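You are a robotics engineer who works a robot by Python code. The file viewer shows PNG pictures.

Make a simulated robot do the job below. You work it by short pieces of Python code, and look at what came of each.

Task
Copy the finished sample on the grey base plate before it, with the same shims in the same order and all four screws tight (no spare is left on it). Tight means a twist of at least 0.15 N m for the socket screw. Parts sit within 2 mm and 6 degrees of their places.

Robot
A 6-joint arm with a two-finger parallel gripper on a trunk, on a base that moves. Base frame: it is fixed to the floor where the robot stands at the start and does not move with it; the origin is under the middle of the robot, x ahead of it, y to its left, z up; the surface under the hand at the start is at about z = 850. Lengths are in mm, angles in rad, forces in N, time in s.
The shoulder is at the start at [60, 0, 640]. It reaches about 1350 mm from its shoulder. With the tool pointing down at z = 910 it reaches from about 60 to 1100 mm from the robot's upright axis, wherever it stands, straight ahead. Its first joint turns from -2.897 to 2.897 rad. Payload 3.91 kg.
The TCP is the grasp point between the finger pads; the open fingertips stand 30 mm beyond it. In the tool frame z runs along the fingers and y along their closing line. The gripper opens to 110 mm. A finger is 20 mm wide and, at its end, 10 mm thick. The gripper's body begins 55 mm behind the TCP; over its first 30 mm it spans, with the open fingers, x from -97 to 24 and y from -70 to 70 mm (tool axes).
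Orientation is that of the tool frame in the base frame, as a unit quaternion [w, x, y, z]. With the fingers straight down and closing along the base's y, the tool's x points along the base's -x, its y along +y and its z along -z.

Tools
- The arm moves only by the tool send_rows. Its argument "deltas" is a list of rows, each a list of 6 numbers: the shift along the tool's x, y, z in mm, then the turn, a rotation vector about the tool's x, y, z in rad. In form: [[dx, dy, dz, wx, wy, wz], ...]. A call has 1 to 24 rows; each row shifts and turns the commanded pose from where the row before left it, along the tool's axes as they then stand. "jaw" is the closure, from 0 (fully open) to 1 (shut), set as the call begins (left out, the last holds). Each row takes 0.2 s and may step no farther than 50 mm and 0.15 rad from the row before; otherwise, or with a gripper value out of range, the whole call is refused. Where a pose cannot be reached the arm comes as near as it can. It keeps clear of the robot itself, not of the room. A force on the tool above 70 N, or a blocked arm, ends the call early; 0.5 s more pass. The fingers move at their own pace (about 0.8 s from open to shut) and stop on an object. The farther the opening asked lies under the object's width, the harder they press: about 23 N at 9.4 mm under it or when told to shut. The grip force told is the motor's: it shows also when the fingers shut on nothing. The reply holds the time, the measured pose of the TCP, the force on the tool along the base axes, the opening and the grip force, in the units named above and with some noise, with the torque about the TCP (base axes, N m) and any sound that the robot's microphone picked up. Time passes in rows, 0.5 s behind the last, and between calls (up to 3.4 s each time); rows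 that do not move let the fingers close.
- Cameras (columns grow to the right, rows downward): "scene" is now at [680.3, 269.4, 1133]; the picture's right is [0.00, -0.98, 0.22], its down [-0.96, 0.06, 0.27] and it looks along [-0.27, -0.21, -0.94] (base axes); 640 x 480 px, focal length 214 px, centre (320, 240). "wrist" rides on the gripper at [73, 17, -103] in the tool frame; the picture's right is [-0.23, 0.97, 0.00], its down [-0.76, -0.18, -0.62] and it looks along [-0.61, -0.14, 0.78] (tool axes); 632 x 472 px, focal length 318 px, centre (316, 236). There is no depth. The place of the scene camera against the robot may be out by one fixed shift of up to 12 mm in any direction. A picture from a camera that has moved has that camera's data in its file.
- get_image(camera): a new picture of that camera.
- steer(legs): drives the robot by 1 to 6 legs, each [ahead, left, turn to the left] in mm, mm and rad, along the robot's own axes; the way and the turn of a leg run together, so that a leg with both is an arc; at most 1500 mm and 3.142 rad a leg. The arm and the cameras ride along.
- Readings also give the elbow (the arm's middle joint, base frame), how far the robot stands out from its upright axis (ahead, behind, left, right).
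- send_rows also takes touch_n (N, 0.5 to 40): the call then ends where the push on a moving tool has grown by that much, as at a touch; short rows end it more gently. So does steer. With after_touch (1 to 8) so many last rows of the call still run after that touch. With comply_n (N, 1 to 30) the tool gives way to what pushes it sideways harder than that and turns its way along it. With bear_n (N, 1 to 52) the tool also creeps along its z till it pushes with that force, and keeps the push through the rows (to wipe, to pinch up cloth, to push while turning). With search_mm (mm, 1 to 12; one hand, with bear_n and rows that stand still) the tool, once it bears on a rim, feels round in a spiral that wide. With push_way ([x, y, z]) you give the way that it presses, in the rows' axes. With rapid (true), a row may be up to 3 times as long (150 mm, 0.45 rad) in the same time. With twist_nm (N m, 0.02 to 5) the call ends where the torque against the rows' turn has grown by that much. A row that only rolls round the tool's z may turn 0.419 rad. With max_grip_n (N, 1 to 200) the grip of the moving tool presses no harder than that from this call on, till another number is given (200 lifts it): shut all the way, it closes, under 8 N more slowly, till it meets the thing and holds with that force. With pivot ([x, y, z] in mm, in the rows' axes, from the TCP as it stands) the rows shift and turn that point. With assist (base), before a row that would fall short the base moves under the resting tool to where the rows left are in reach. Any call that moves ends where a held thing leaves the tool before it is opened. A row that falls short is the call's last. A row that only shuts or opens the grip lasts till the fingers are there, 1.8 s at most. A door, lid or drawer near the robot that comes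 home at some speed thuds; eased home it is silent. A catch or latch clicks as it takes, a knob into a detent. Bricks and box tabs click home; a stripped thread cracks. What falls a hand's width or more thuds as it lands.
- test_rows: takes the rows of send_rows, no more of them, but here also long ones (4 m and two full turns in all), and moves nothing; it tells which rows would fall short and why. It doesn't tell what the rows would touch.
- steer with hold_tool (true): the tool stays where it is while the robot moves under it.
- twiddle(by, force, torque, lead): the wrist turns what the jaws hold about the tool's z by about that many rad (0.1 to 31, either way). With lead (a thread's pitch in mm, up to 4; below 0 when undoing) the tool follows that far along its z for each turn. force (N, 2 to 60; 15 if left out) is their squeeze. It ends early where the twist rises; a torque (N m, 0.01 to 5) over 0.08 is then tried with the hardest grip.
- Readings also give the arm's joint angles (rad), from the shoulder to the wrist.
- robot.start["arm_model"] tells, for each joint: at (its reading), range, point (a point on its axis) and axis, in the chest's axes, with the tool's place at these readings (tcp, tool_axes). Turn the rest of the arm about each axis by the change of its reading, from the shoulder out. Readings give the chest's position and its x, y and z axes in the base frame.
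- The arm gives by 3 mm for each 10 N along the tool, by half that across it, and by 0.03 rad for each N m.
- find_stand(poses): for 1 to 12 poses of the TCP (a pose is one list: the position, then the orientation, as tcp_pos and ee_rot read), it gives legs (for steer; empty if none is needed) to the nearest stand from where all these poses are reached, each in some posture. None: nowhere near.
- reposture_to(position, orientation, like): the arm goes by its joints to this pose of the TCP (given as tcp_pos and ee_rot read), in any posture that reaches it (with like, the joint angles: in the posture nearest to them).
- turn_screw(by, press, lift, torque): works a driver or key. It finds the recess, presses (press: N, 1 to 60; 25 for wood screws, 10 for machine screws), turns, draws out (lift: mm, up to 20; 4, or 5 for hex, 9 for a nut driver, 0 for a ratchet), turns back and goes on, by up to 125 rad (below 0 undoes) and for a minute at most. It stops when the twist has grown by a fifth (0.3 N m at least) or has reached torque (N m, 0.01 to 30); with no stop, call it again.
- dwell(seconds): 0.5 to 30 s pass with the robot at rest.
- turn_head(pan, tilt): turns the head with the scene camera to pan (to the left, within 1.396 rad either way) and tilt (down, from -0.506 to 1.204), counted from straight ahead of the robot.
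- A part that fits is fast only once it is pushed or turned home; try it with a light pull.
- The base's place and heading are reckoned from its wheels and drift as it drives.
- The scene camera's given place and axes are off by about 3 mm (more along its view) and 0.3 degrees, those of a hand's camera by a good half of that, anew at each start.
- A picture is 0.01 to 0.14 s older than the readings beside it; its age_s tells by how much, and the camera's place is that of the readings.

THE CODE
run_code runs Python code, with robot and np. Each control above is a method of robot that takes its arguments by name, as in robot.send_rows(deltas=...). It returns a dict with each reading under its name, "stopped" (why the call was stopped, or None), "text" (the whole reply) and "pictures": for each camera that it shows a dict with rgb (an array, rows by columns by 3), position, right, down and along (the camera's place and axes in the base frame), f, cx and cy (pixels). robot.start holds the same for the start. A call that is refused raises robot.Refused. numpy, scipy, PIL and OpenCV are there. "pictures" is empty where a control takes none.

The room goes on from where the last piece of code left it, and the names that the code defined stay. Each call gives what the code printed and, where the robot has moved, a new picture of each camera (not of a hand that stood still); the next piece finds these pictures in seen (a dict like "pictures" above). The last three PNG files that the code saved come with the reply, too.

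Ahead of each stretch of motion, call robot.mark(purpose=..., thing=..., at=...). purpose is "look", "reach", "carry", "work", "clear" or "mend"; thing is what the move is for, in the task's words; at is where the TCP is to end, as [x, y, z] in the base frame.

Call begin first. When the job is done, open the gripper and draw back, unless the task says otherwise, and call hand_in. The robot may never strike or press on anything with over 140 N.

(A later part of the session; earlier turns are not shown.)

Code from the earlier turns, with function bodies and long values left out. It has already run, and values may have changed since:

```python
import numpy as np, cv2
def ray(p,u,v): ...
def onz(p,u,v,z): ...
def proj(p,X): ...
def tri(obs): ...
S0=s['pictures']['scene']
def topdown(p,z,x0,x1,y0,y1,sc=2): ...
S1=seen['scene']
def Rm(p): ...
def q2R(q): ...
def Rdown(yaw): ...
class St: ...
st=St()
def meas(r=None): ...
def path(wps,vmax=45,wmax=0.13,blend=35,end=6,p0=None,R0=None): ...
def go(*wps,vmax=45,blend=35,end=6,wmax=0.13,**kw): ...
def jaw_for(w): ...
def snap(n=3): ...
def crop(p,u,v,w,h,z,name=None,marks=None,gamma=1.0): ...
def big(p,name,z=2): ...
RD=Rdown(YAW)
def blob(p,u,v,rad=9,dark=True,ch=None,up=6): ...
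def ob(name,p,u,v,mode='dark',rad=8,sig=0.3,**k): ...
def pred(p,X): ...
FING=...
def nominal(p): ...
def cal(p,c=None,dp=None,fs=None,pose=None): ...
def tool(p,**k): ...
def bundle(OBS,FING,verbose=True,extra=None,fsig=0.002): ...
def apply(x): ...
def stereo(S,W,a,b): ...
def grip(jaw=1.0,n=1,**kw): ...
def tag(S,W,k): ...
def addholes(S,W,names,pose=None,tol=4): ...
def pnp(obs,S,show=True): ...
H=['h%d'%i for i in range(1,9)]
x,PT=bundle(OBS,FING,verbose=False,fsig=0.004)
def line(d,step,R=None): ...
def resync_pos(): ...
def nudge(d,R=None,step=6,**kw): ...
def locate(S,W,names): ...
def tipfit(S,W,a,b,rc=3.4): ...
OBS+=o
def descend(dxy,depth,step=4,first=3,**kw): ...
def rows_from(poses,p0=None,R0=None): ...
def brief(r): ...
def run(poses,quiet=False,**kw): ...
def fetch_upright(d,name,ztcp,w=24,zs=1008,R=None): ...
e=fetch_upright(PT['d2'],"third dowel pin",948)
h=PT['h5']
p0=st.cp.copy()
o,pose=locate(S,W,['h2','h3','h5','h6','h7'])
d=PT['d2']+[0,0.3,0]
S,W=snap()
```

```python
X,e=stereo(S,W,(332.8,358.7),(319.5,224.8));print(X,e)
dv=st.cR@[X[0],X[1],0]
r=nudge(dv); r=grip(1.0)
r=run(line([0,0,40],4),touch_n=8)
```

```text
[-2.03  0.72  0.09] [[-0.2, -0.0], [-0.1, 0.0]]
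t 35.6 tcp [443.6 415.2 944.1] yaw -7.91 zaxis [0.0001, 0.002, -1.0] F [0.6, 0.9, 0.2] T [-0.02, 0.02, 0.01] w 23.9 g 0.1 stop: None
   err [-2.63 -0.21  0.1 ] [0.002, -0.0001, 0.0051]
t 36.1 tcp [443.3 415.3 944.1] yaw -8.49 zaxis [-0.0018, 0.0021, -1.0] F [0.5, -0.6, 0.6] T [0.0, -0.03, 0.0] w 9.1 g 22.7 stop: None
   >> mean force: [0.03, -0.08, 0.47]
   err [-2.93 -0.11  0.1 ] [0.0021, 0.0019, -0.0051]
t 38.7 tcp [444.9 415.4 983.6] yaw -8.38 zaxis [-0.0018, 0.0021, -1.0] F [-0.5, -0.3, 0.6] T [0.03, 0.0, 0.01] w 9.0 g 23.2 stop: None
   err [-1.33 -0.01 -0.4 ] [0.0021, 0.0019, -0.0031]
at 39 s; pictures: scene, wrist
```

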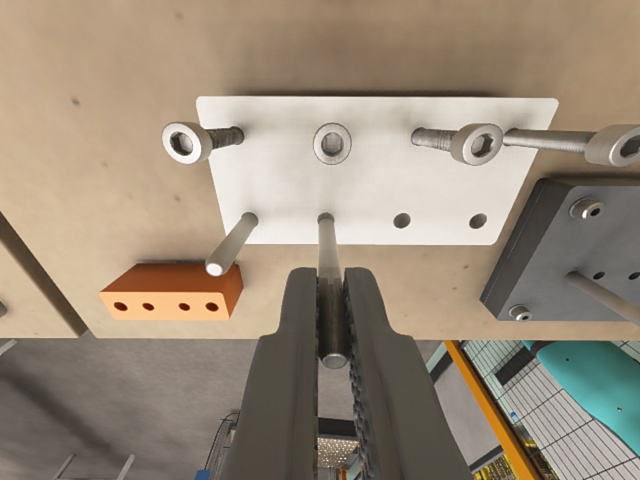

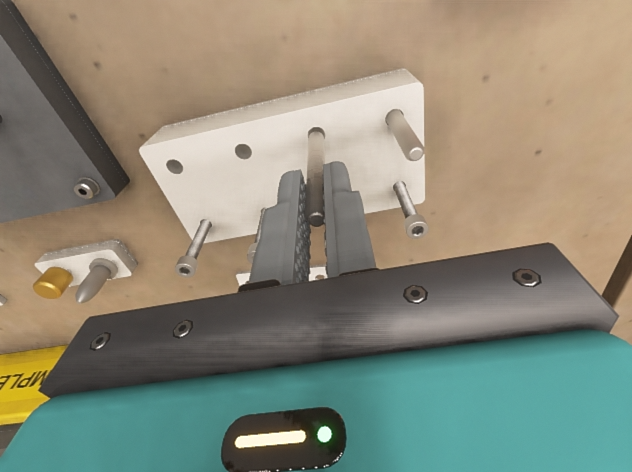

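```python
resync_pos()
robot.mark(purpose="carry",thing="third dowel pin to the base plate",at=[333.6,60.8,948])
h=PT['h5'];p0=st.cp.copy()
r=go(([p0[0],p0[1],1058],RD),([h[0]+5,h[1]+15,1058],RD),([h[0],h[1],1030],RD),([h[0],h[1],976],RD),vmax=45,blend=25)
S,W=snap()
crop(S,330,260,200,200,4,'a.png',gamma=0.8);crop(W,320,160,200,200,4,'b.png',gamma=0.8)
```

```text
t 42.9 tcp [335.8  58.9 975.9] yaw -8.38 zaxis [-0.0018, 0.0021, -1.0] F [0.9, 0.2, -0.9] T [-0.02, 0.0, 0.02] w 9.0 g 22.7 stop: None
   err [ 2.19 -1.92 -0.1 ] [0.0021, 0.0019, -0.0031]
crop a.png u0 230 v0 160 z 4
crop b.png u0 220 v0 60 z 4
at 43 s; pictures: scene, wrist, a.png, b.png
```

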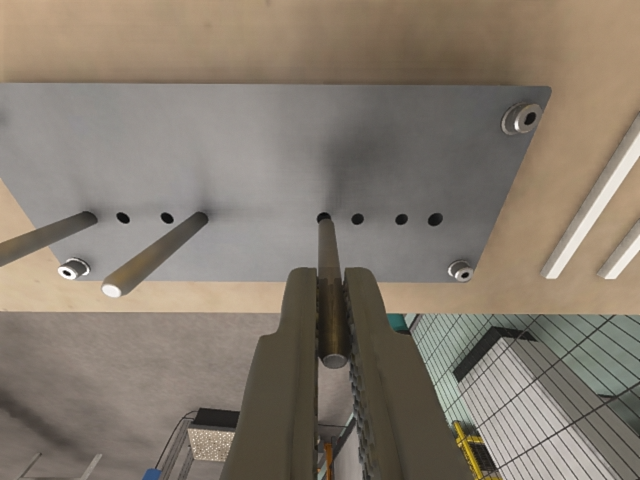

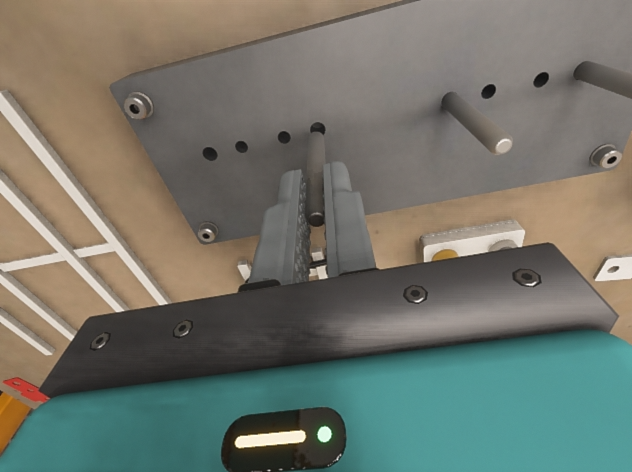

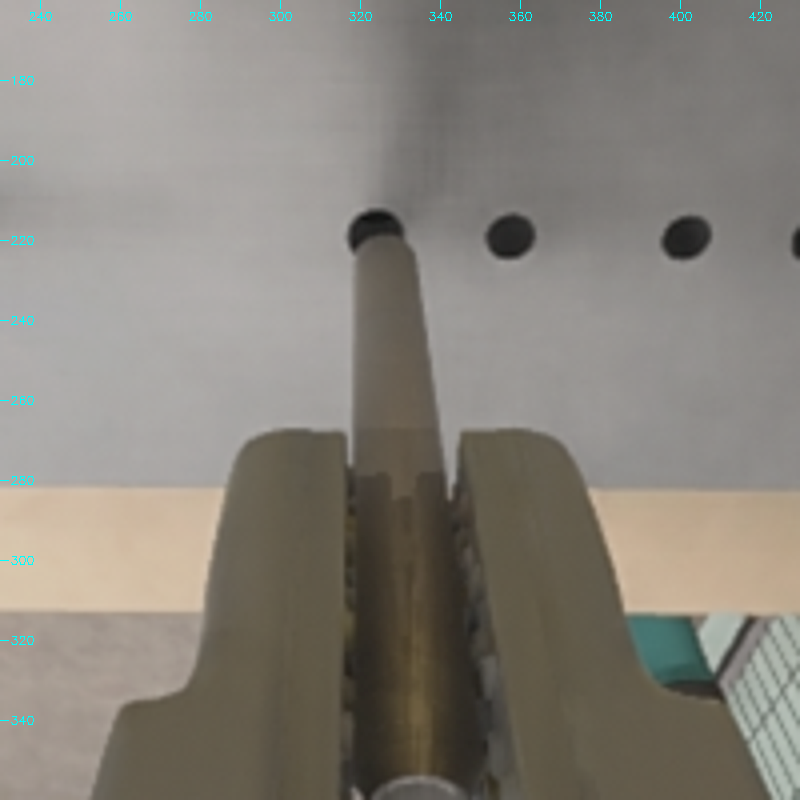

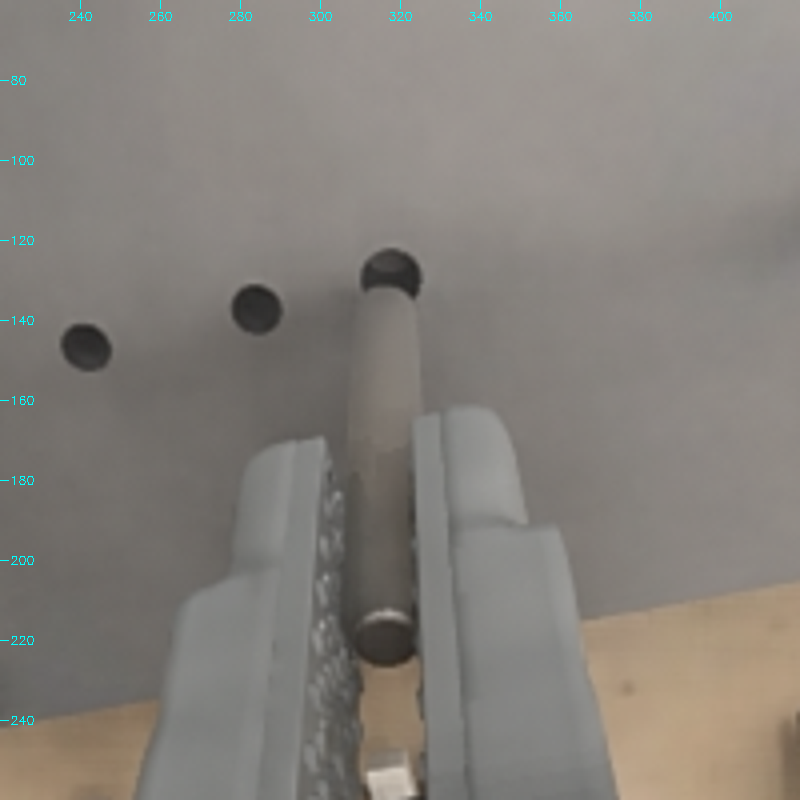

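```python
o,pose=locate(S,W,['h2','h3','h6','h7','h8']);OBS+=o
x,PT=bundle(OBS,FING,verbose=False,fsig=0.004);apply(x)
for k in H:print(k,PT[k])
pose=pnp(o,S)
tip=tipfit(S,W,(326.2,218.7),(316.4,131.6))
dv=PT['h5']-(pose[0]+pose[1]@tip);print(dv)
r=descend(dv,36,touch_n=10)
```

```text
pnp 10 d [-1.45 -0.1  -0.08] [ 2.32 -0.08 -1.08] rms 0.30834947405152696 []
cost 36.26386962324003 396 scene [1.9014, 4.2343, -6.9016, -0.0011, -0.0012, 0.0019] wrist [2.079, 0.2304, -3.6362, -0.0029, -0.0025, -0.0012] finger [9.5021, 0.7348, -0.0013, -0.0021]
 pose 0 [-0.18 -0.41 -0.33] [-0.51 -0.04  0.12]
 pose 1 [ 0.25 -0.65  0.36] [-0.83  0.38  0.66]
 pose 2 [ 0.07 -0.29 -0.71] [ 0.68 -1.49  0.46]
 pose 3 [ 0.08  0.32 -0.27] [ 0.2  -0.18  0.19]
 pose 4 [0.03 0.41 0.96] [0.25 0.19 0.57]
 pose 11 [0.68 0.58 0.1 ] [-0.18 -0.47  1.06]
 pose 14 [-0.93  0.04 -0.11] [ 0.3   0.72 -0.81]
h1 [358.58 218.64 875.4 ]
h2 [355.1  195.94 875.43]
h3 [350.47 166.33 875.39]
h4 [346.95 143.63 875.35]
h5 [334.1   60.71 875.23]
h6 [330.62  38.05 875.26]
h7 [326.     8.41 875.2 ]
h8 [322.44 -14.36 875.11]
pnp 10 d [-1.    0.03 -0.12] [ 0.34  0.12 -0.89] rms 0.08085608922150549 []
tip [-0.08  0.25 91.1 ] [-0.07 -0.01 -0.07  0.01]
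[-0.63  1.32 -9.45]
t 45.5 tcp [332.4  60.4 947. ] yaw -8.49 zaxis [0.002, -0.0001, -1.0] F [-1.3, 0.3, 0.2] T [-0.02, 0.08, -0.03] w 9.0 g 22.6 stop: stopped in row 10: the force on the tool changed by as much as was asked; the commanded pose now lies on the row's line, as far along as the tool got
   err [0. 0. 0.] [-0.0001, -0.002, -0.0051]
at 45 s; pictures: scene, wrist
```

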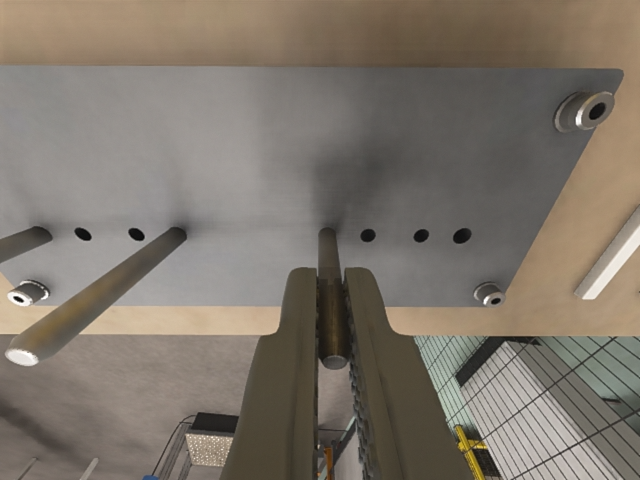

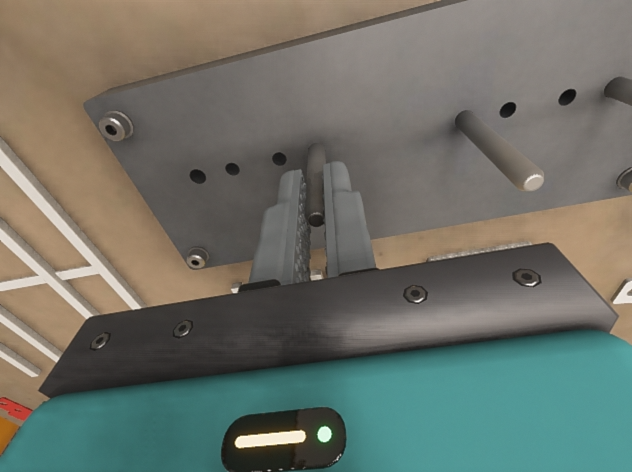

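```python
robot.mark(purpose="clear",thing="third dowel pin",at=[333,60,1008])
r=grip(jaw_for(24));resync_pos()
e=fetch_upright(PT['d1'],"fourth dowel pin",944)
S,W=snap()
crop(S,330,290,160,200,4,'a.png',gamma=0.8);crop(W,320,190,160,200,4,'b.png',gamma=0.8)
```

```text
t 46.0 tcp [333.4  61.4 948.8] yaw -8.38 zaxis [0.0, 0.0, -1.0] F [-0.3, -0.7, 0.4] T [-0.01, 0.02, -0.01] w 24.0 g 0.0 stop: None
   >> mean force: [-0.15, -0.48, -0.42]
   err [1.  1.  1.8] [0.0, 0.0, -0.0031]
t 50.3 tcp [452.  466.2 945.6] yaw -8.49 zaxis [0.0, 0.0, -1.0] F [-0.3, -0.8, -0.6] T [-0.01, 0.02, -0.02] w 24.0 g 0.0 stop: None
   err [0.39 2.27 1.6 ] [0.0, 0.0, -0.0051]
off [-0.39 -2.27]
crop a.png u0 250 v0 190 z 4
crop b.png u0 240 v0 90 z 4
at 50 s; pictures: scene, wrist, a.png, b.png
```

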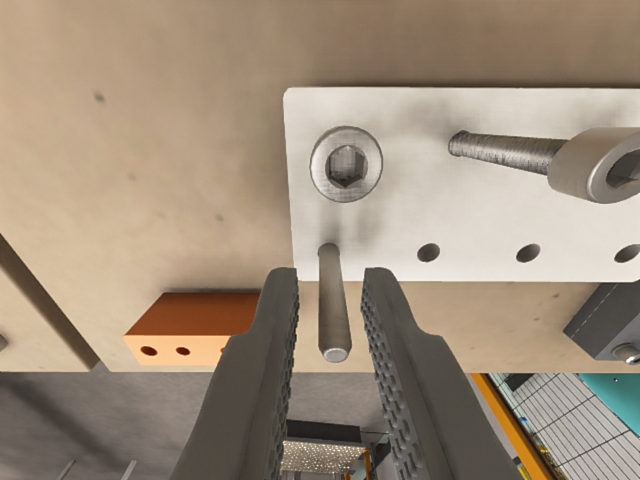

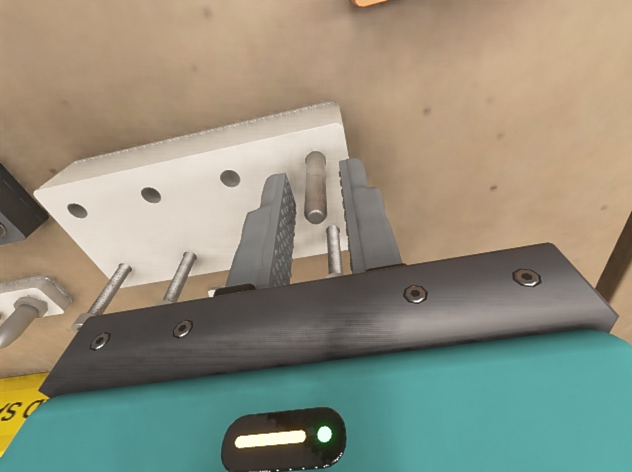

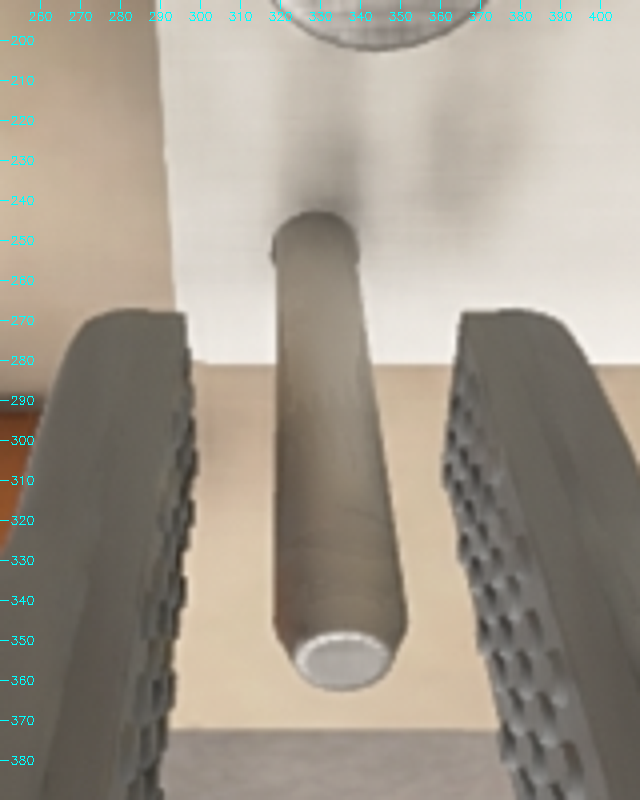

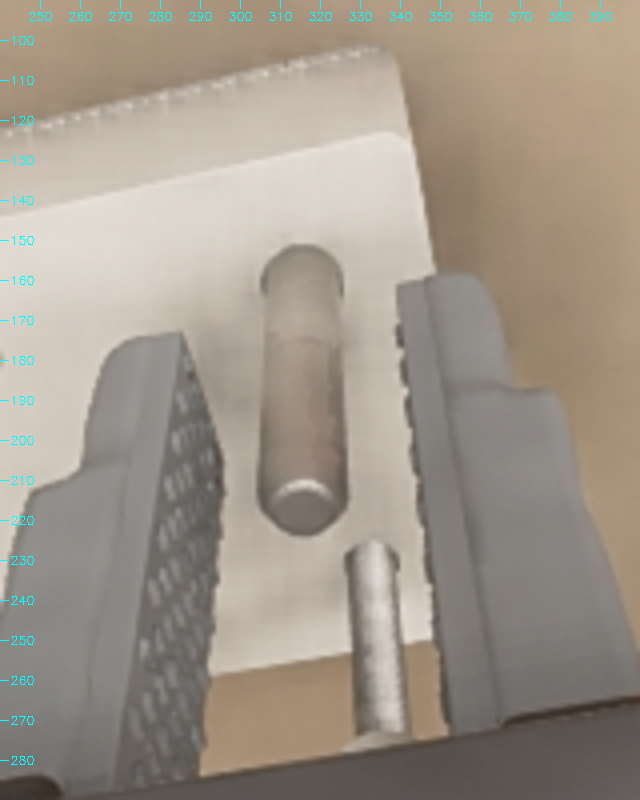

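```python
X,e=stereo(S,W,(335.8,355),(316,216.6));print(X,e)
r=grip(1.0)
robot.mark(purpose="carry",thing="fourth dowel pin to the base plate",at=[322.4,-14.4,950])
r=run(line([0,0,40],5),touch_n=8)
if not r['stopped']:
    resync_pos();h=PT['h8'];p0=st.cp.copy()
    r=go(([p0[0],p0[1],1060],RD),([h[0]+5,h[1]+15,1060],RD),([h[0],h[1],1030],RD),([h[0],h[1]+1,978],RD),vmax=48,blend=25)
    S,W=snap()
    crop(S,330,260,200,200,4,'a.png',gamma=0.8);crop(W,320,160,200,200,4,'b.png',gamma=0.8)
```

```text
[ 0.51 -0.26  2.76] [[-0.4, -0.1], [-0.3, 0.1]]
t 50.8 tcp [451.8 466.3 946. ] yaw -8.49 zaxis [-0.0001, -0.002, -1.0] F [-0.3, -0.6, 0.9] T [-0.02, 0.0, -0.05] w 9.0 g 22.7 stop: None
   >> mean force: [0.05, 0.06, -0.12]
   err [0.19 2.37 2.  ] [-0.002, 0.0001, -0.0051]
t 52.9 tcp [450.2 464.4 985.9] yaw -8.49 zaxis [-0.0001, -0.002, -1.0] F [-0.3, 0.2, -0.1] T [0.0, -0.02, 0.03] w 9.0 g 22.7 stop: None
   err [-1.41  0.47  1.9 ] [-0.002, 0.0001, -0.0051]
t 57.4 tcp [323.1 -12.9 975. ] yaw -8.49 zaxis [0.0, 0.0, -1.0] F [-0.4, 0.1, 0.1] T [-0.01, 0.01, 0.01] w 9.0 g 23.5 stop: None
   err [ 0.66  0.46 -3.  ] [0.0, 0.0, -0.0051]
crop a.png u0 230 v0 160 z 4
crop b.png u0 220 v0 60 z 4
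at 57 s; pictures: scene, wrist, a.png, b.png
```

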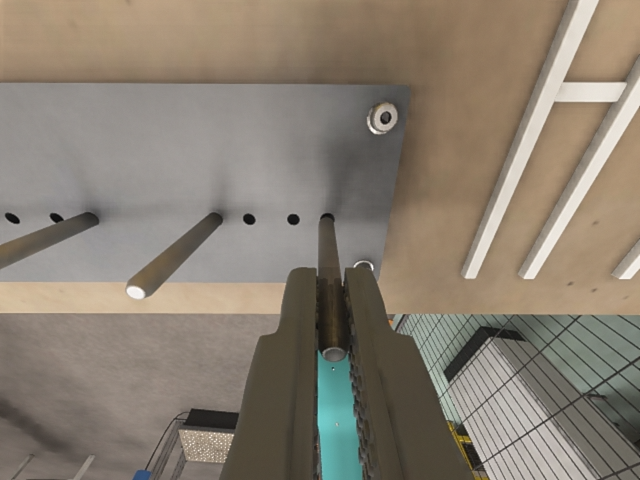

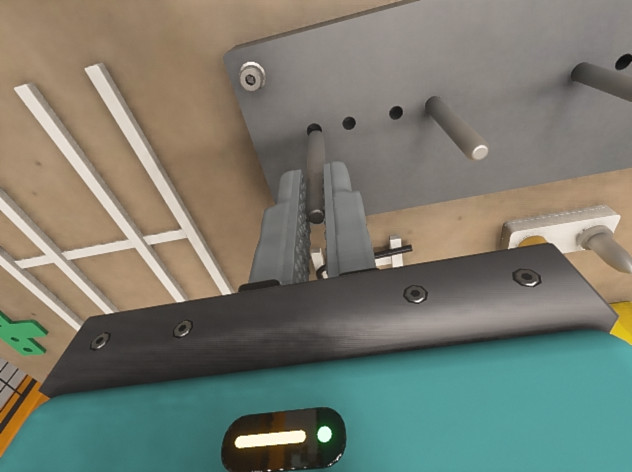

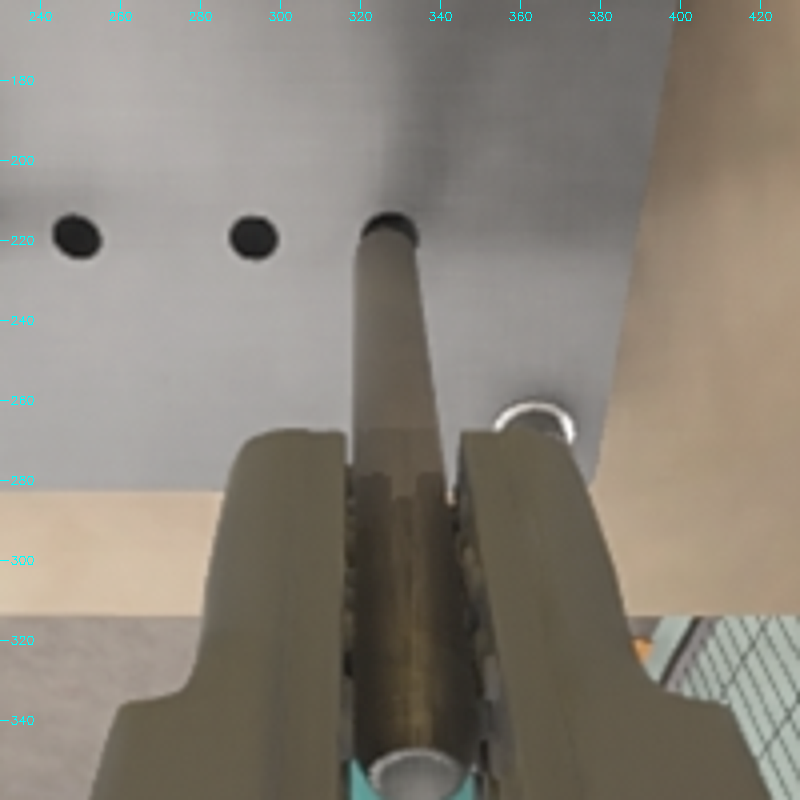

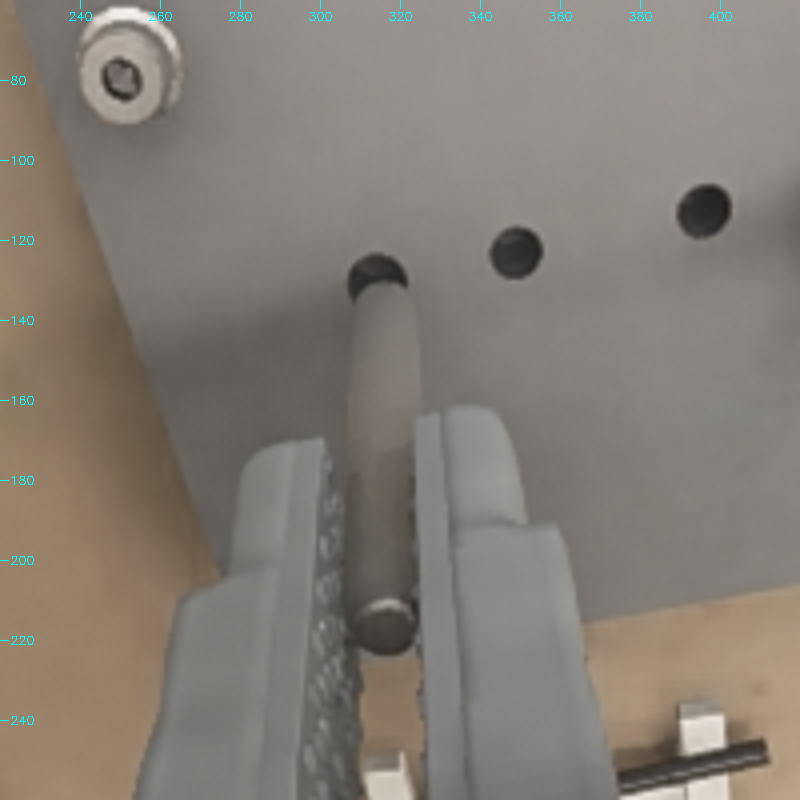

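```python
o,pose=locate(S,W,['h2','h6','h7'])
tip=tipfit(S,W,(326.2,216.8),(316.4,130.3))
dv=PT['h8']-(pose[0]+pose[1]@tip);print(dv)
r=descend(dv,34,touch_n=10)
```

```text
pnp 5 d [ 0.21 -0.69 -0.28] [ 0.19 -0.09  0.31] rms 0.05770141167799569 []
tip [-0.25  0.2  93.82] [-0.09 -0.01 -0.09  0.02]
[-1.16 -0.95 -5.78]
t 58.9 tcp [322.4 -17.  968.6] yaw -8.49 zaxis [0.0001, 0.002, -1.0] F [-0.6, 0.5, -0.6] T [0.05, 0.03, -0.01] w 8.9 g 23.4 stop: stopped in row 5: the force on the tool changed by as much as was asked; the commanded pose now lies on the row's line, as far along as the tool got
   err [0. 0. 0.] [0.002, -0.0001, -0.0051]
at 59 s; pictures: scene, wrist
```

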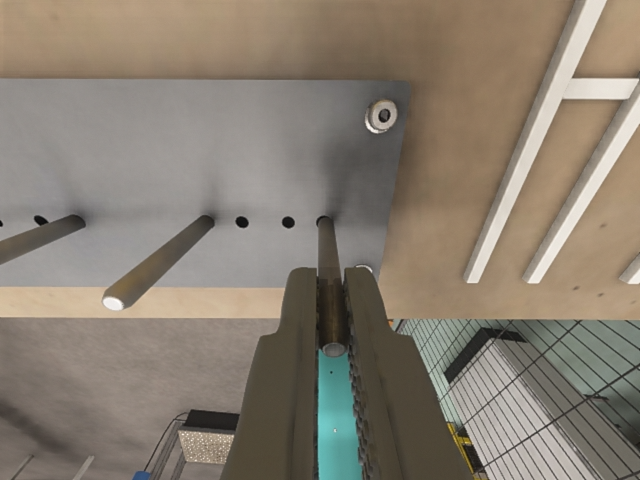

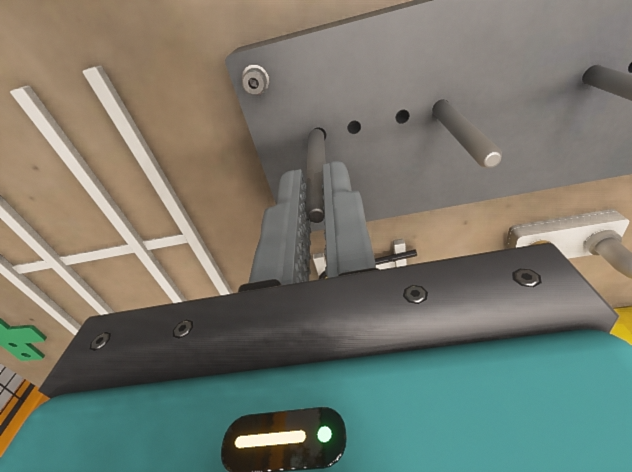

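```python
S,W=snap()
o,pose=locate(S,W,['h6','h7'])
crop(S,330,280,120,200,5,'a.png',gamma=0.7,marks=[proj(cal(S,pose=pose),PT['h8'])]);crop(W,320,170,120,200,5,'b.png',gamma=0.7,marks=[proj(cal(W,pose=pose),PT['h8'])])
print(pose[1].T@(PT['h8']-pose[0]))
```

```text
pnp 4 d [-0.24  0.84 -0.63] [0.1  0.04 0.36] rms 0.05724465120118141 []
crop a.png u0 270 v0 180 z 5
crop b.png u0 260 v0 70 z 5
[-0.04  1.62 92.86]
at 59 s; pictures: a.png, b.png
```

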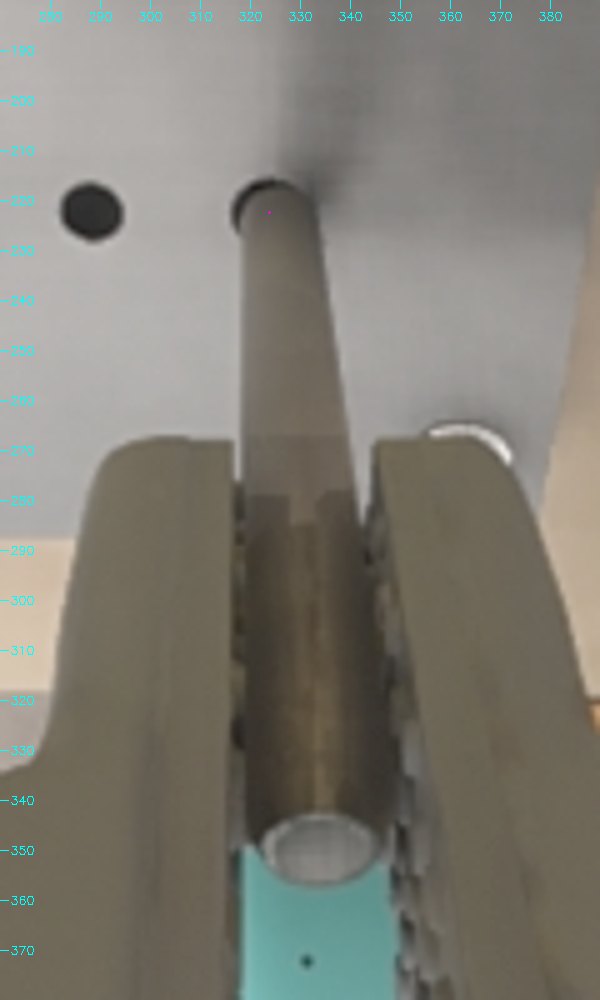

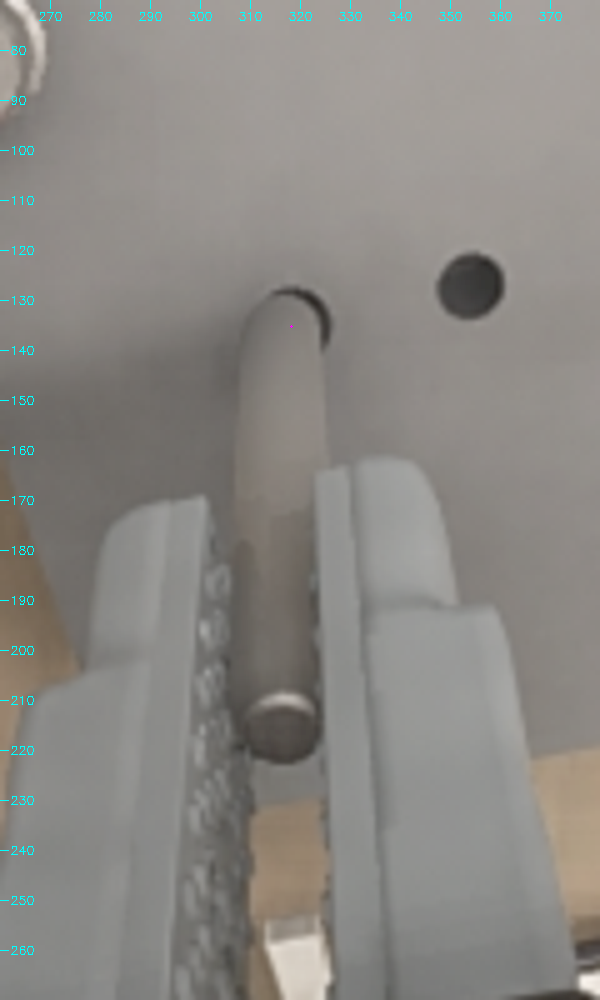

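```python
dv=pose[1]@np.array([0.2,1.4,0])
r=descend(dv,26,first=0.0,touch_n=10)
```

```text
t 61.0 tcp [322.  -14.4 952.3] yaw -8.49 zaxis [0.0, 0.0, -1.0] F [0.0, -1.4, -0.3] T [-0.04, 0.07, 0.02] w 8.8 g 22.7 stop: stopped in row 8: the force on the tool changed by as much as was asked; the commanded pose now lies on the row's line, as far along as the tool got
   err [0. 0. 0.] [0.0, 0.0, -0.0051]
at 61 s; pictures: scene, wrist
```

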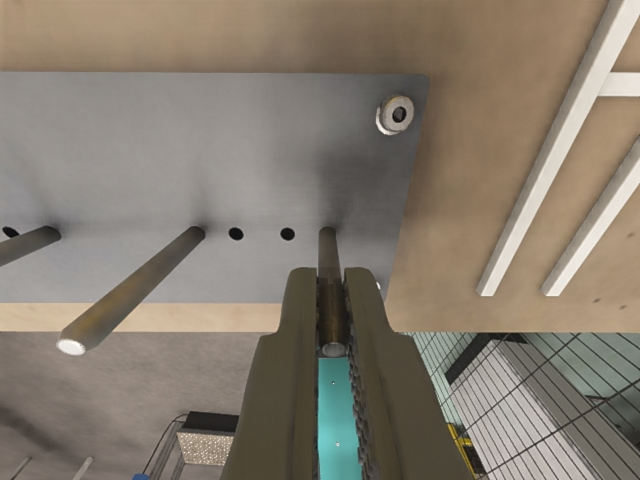

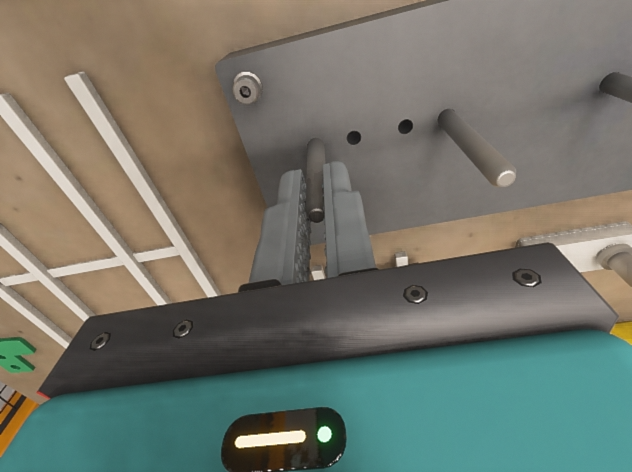

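```python
S,W=snap()
c0,c1=cal(S0),cal(S1)
for z in(890,900,910):
    print(z,[onz(c0,u/3,v/3,z)[:2] for u,v in((1823,1078),(1748,1156))],[onz(c1,u/3,v/3,z)[:2] for u,v in((1614,1147),(1577,1236))])
print('base corners',[onz(c0,u/3,v/3,854)[:2] for u,v in((1748,1023),(1663,1110))])
print('green',[onz(c0,u/3,v/3,857)[:2] for u,v in((1836,842),(1785,932))])
crop(S0,560,260,160,280,4,'a.png');crop(S1,480,270,160,300,4,'b.png')
```

```text
890 [array([ 276.12, -463.54]), array([ 211.76, -412.81])] [array([ 274.39, -461.37]), array([ 208.42, -414.82])]
900 [array([ 292.24, -434.  ]), array([ 230.46, -385.3 ])] [array([ 290.92, -433.28]), array([ 227.53, -388.55])]
910 [array([ 308.36, -404.46]), array([ 249.16, -357.79])] [array([ 307.45, -405.2 ]), array([ 246.64, -362.29])]
base corners [array([ 300.95, -440.11]), array([ 227.5 , -377.51])]
green [array([ 461.68, -450.72]), array([ 388.06, -433.64])]
crop a.png u0 480 v0 120 z 4
crop b.png u0 400 v0 120 z 4
at 61 s; pictures: a.png, b.png
```

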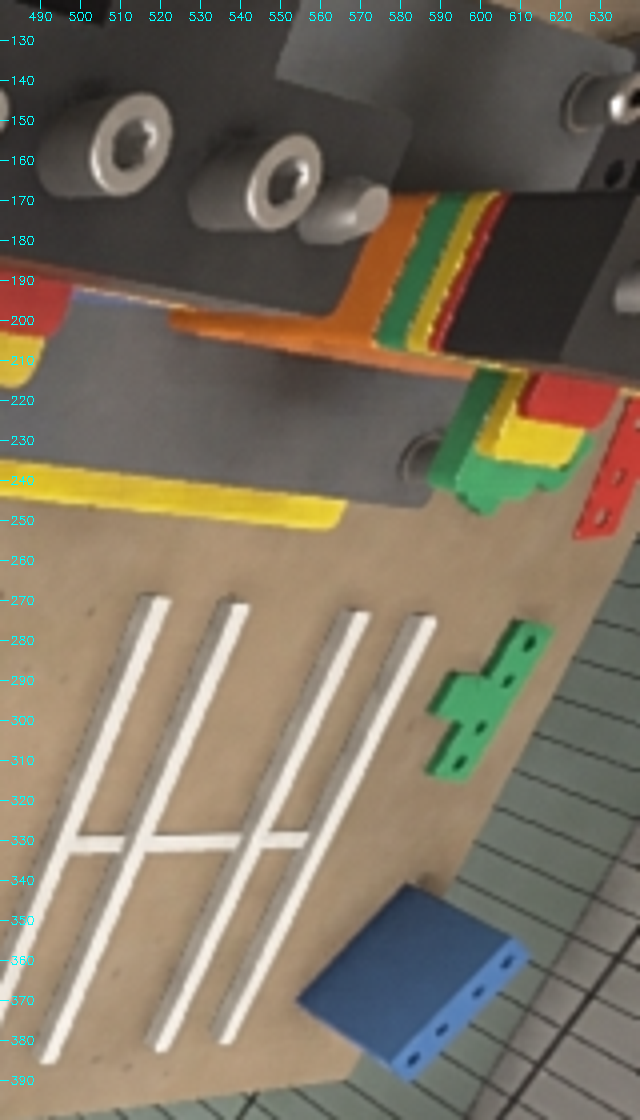

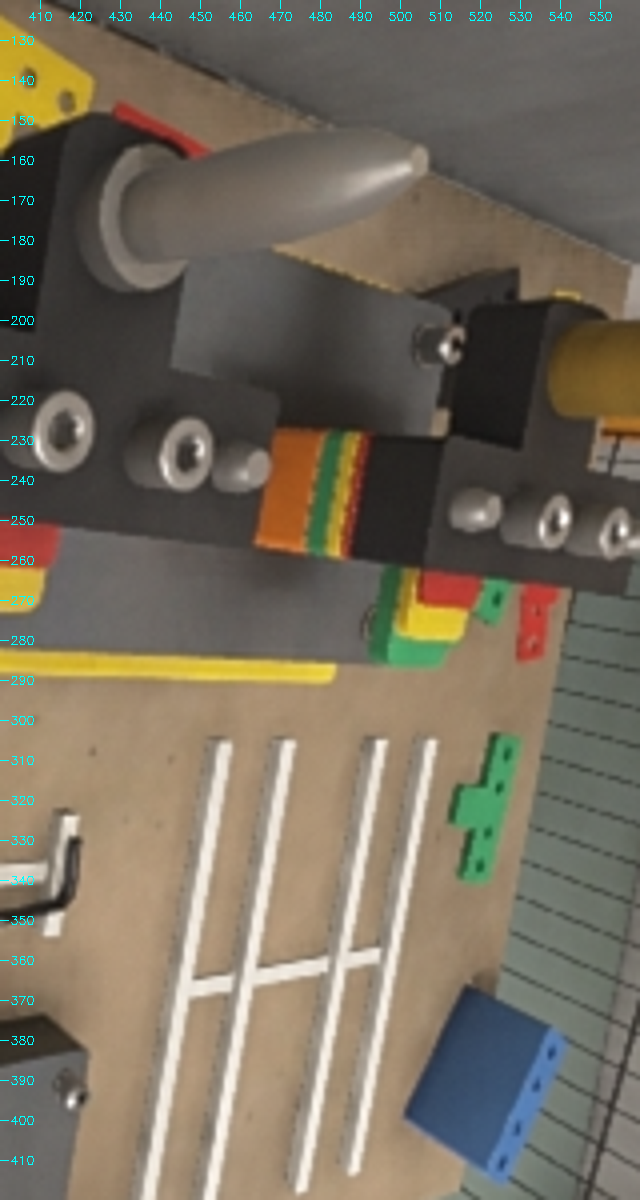

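```python
robot.mark(purpose="clear",thing="fourth dowel pin",at=[322,-14,1010])
r=grip(jaw_for(24));resync_pos()
robot.mark(purpose="reach",thing="blue riser block",at=[255,-418,900])
RB=Rdown(np.radians(-38.5))
r=go(([st.cp[0],st.cp[1],1020],RD),([255,-418,1020],RB),([255,-418,985],RB),vmax=48,blend=25,jaw=jaw_for(56))
S,W=snap();big(S,'a.png');big(W,'b.png')
```

```text
t 61.7 tcp [321.5 -14.5 952.2] yaw -8.49 zaxis [-0.0014, 0.0081, -1.0] F [0.4, 0.1, -1.0] T [-0.03, 0.0, 0.03] w 23.8 g 0.0 stop: None
   >> mean force: [-0.08, 0.15, -0.27]
   err [-0.5 -0.1 -0.1] [0.0081, 0.0014, -0.0051]
t 65.9 tcp [ 256.2 -417.   984.1] yaw -38.54 zaxis [0.0026, 0.0076, -1.0] F [-0.2, 0.2, -0.8] T [-0.05, 0.02, 0.02] w 55.5 g 0.0 stop: None
   err [ 1.2  1.  -0.9] [0.0076, -0.0026, -0.0006]
at 66 s; pictures: scene, wrist, a.png, b.png
```

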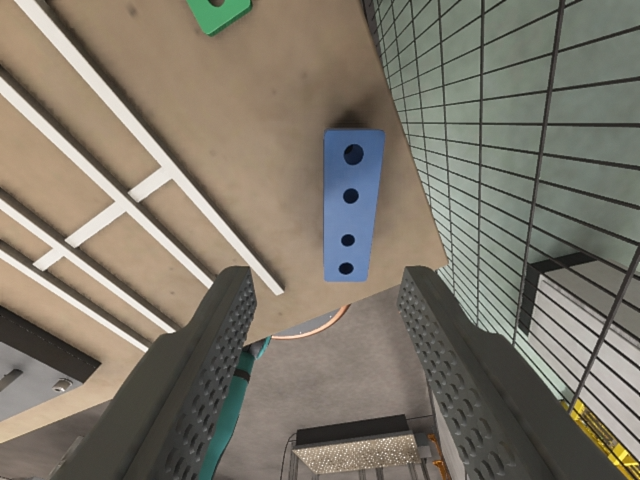

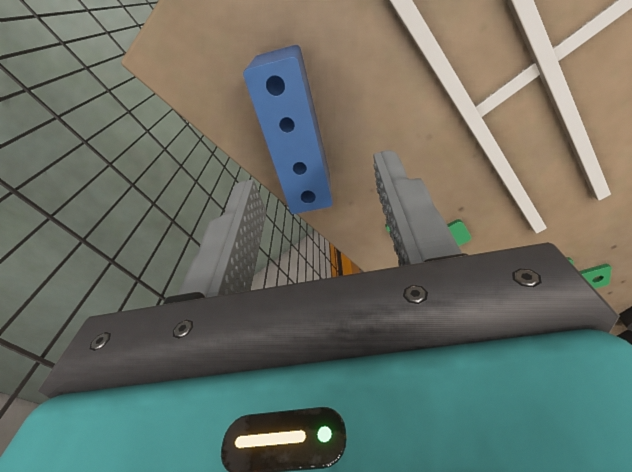

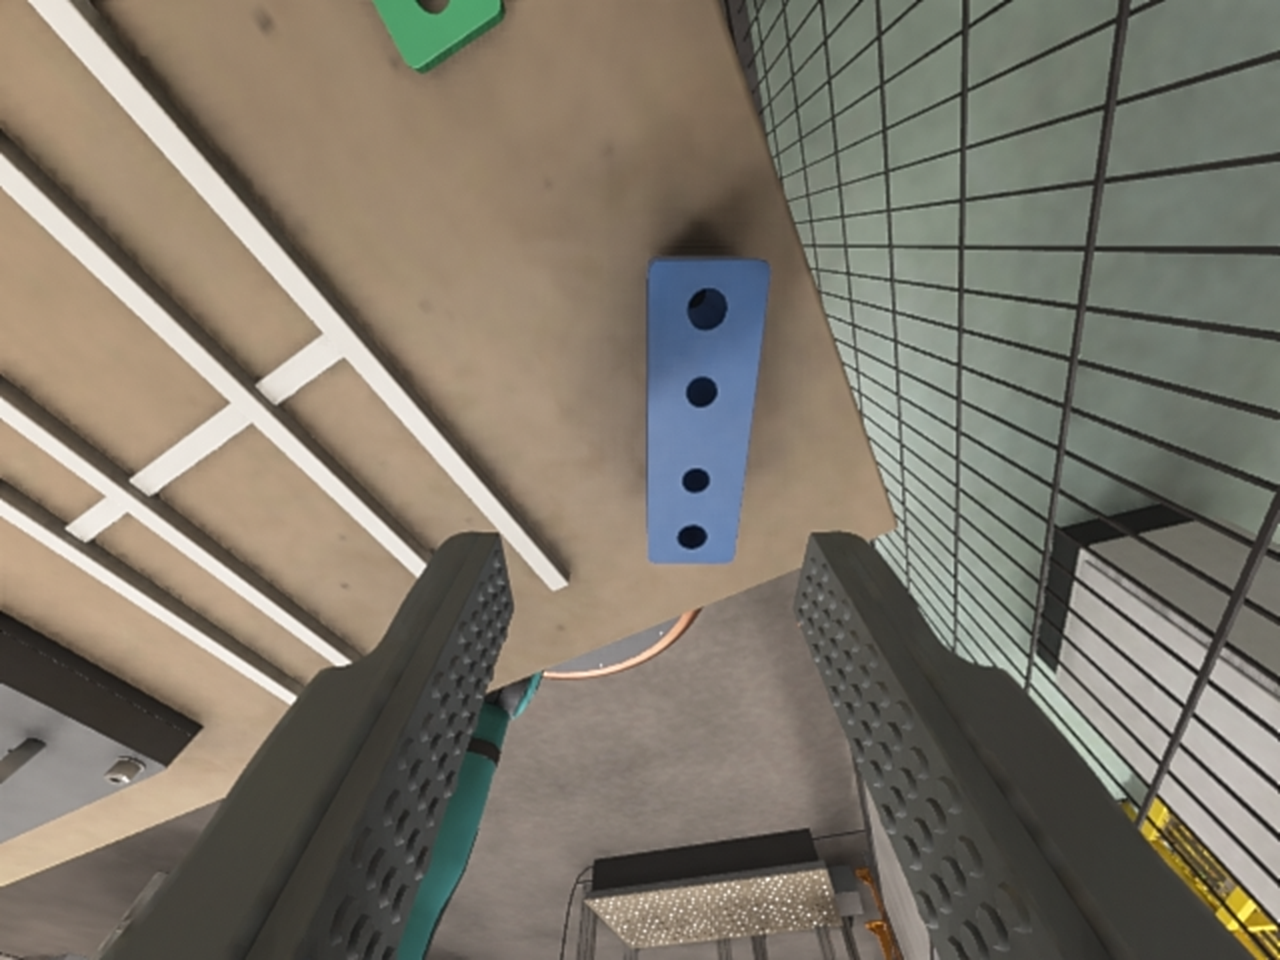

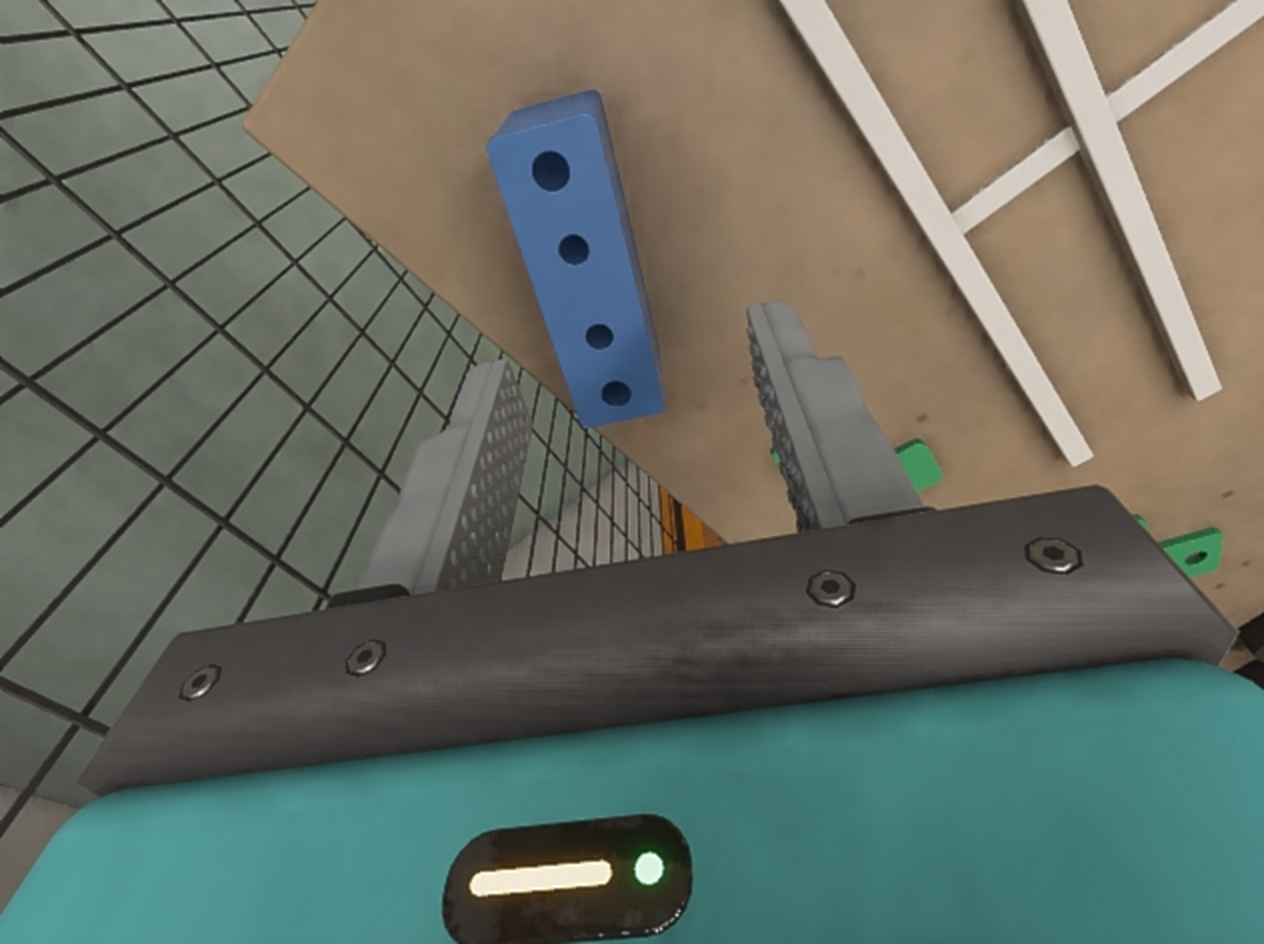

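```python
cS,cW=cal(S),cal(W)
print(cS['position'])
print('edge',[onz(cS,u/2,v/2,854)[:2] for u,v in((725,10),(893,528))],[onz(cW,u/2,v/2,854)[:2] for u,v in((246,126),(725,542))])
print('fence foot',[onz(cS,u/2,v/2,0)[:2] for u,v in((745,20),(760,90))])
def holes4(S,W,ps,pw,rs=13,rw=13,**k):
    out=[]
    for a,b in zip(ps,pw):
        A=blob(S,*a,rs,**k);B=blob(W,*b,rw,**k)
        X,e=stereo(S,W,A[:2],B[:2]);q=tool(S);dia=A[2][0]*((X-q['position'])@q['along'])/q['f']
        q=tool(W);dia2=B[2][0]*((X-q['position'])@q['along'])/q['f']
        print(X,e,'dia %.1f %.1f'%(dia,dia2));out.append(X)
    return np.array(out)
Xh=holes4(S,W,[(353.5,154.5),(351,196),(348,240),(346,268.5)],[(308,196.5),(299.5,168),(286.5,124.5),(275.5,85.5)])
c=Xh.mean(0);ax=Xh[3]-Xh[0];print(c,np.linalg.norm(ax),np.degrees(np.arctan2(ax[1],ax[0])))
print(S['tcp']+S['R']@c)
crop(W,140,200,280,330,3,'a.png');crop(S,480,200,320,400,3,'b.png')
```

```text
[ 302.62 -449.33 1018.55]
edge [array([ 333.19, -501.7 ]), array([ 140.7 , -468.15])] [array([ 135.24, -467.34]), array([ 393.12, -510.06])]
fence foot [array([ 460.26, -793.35]), array([ 365.72, -766.03])]
[-41.49 -14.85  90.44] [[1.0, 0.0], [0.7, -0.2]] dia 11.7 10.6
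[-18.34 -14.9   90.32] [[1.0, 0.1], [0.8, -0.2]] dia 9.4 9.2
[ 11.8  -15.    90.35] [[0.9, 0.1], [0.9, -0.2]] dia 9.0 9.5
[ 34.88 -15.07  90.42] [[0.8, 0.1], [1.0, -0.3]] dia 10.4 11.6
[ -3.29 -14.95  90.38] 76.36695766554523 -0.16613117849033304
[ 249.69 -430.06  893.6 ]
crop a.png u0 0 v0 35 z 3
crop b.png u0 320 v0 0 z 3
at 66 s; pictures: a.png, b.png
```

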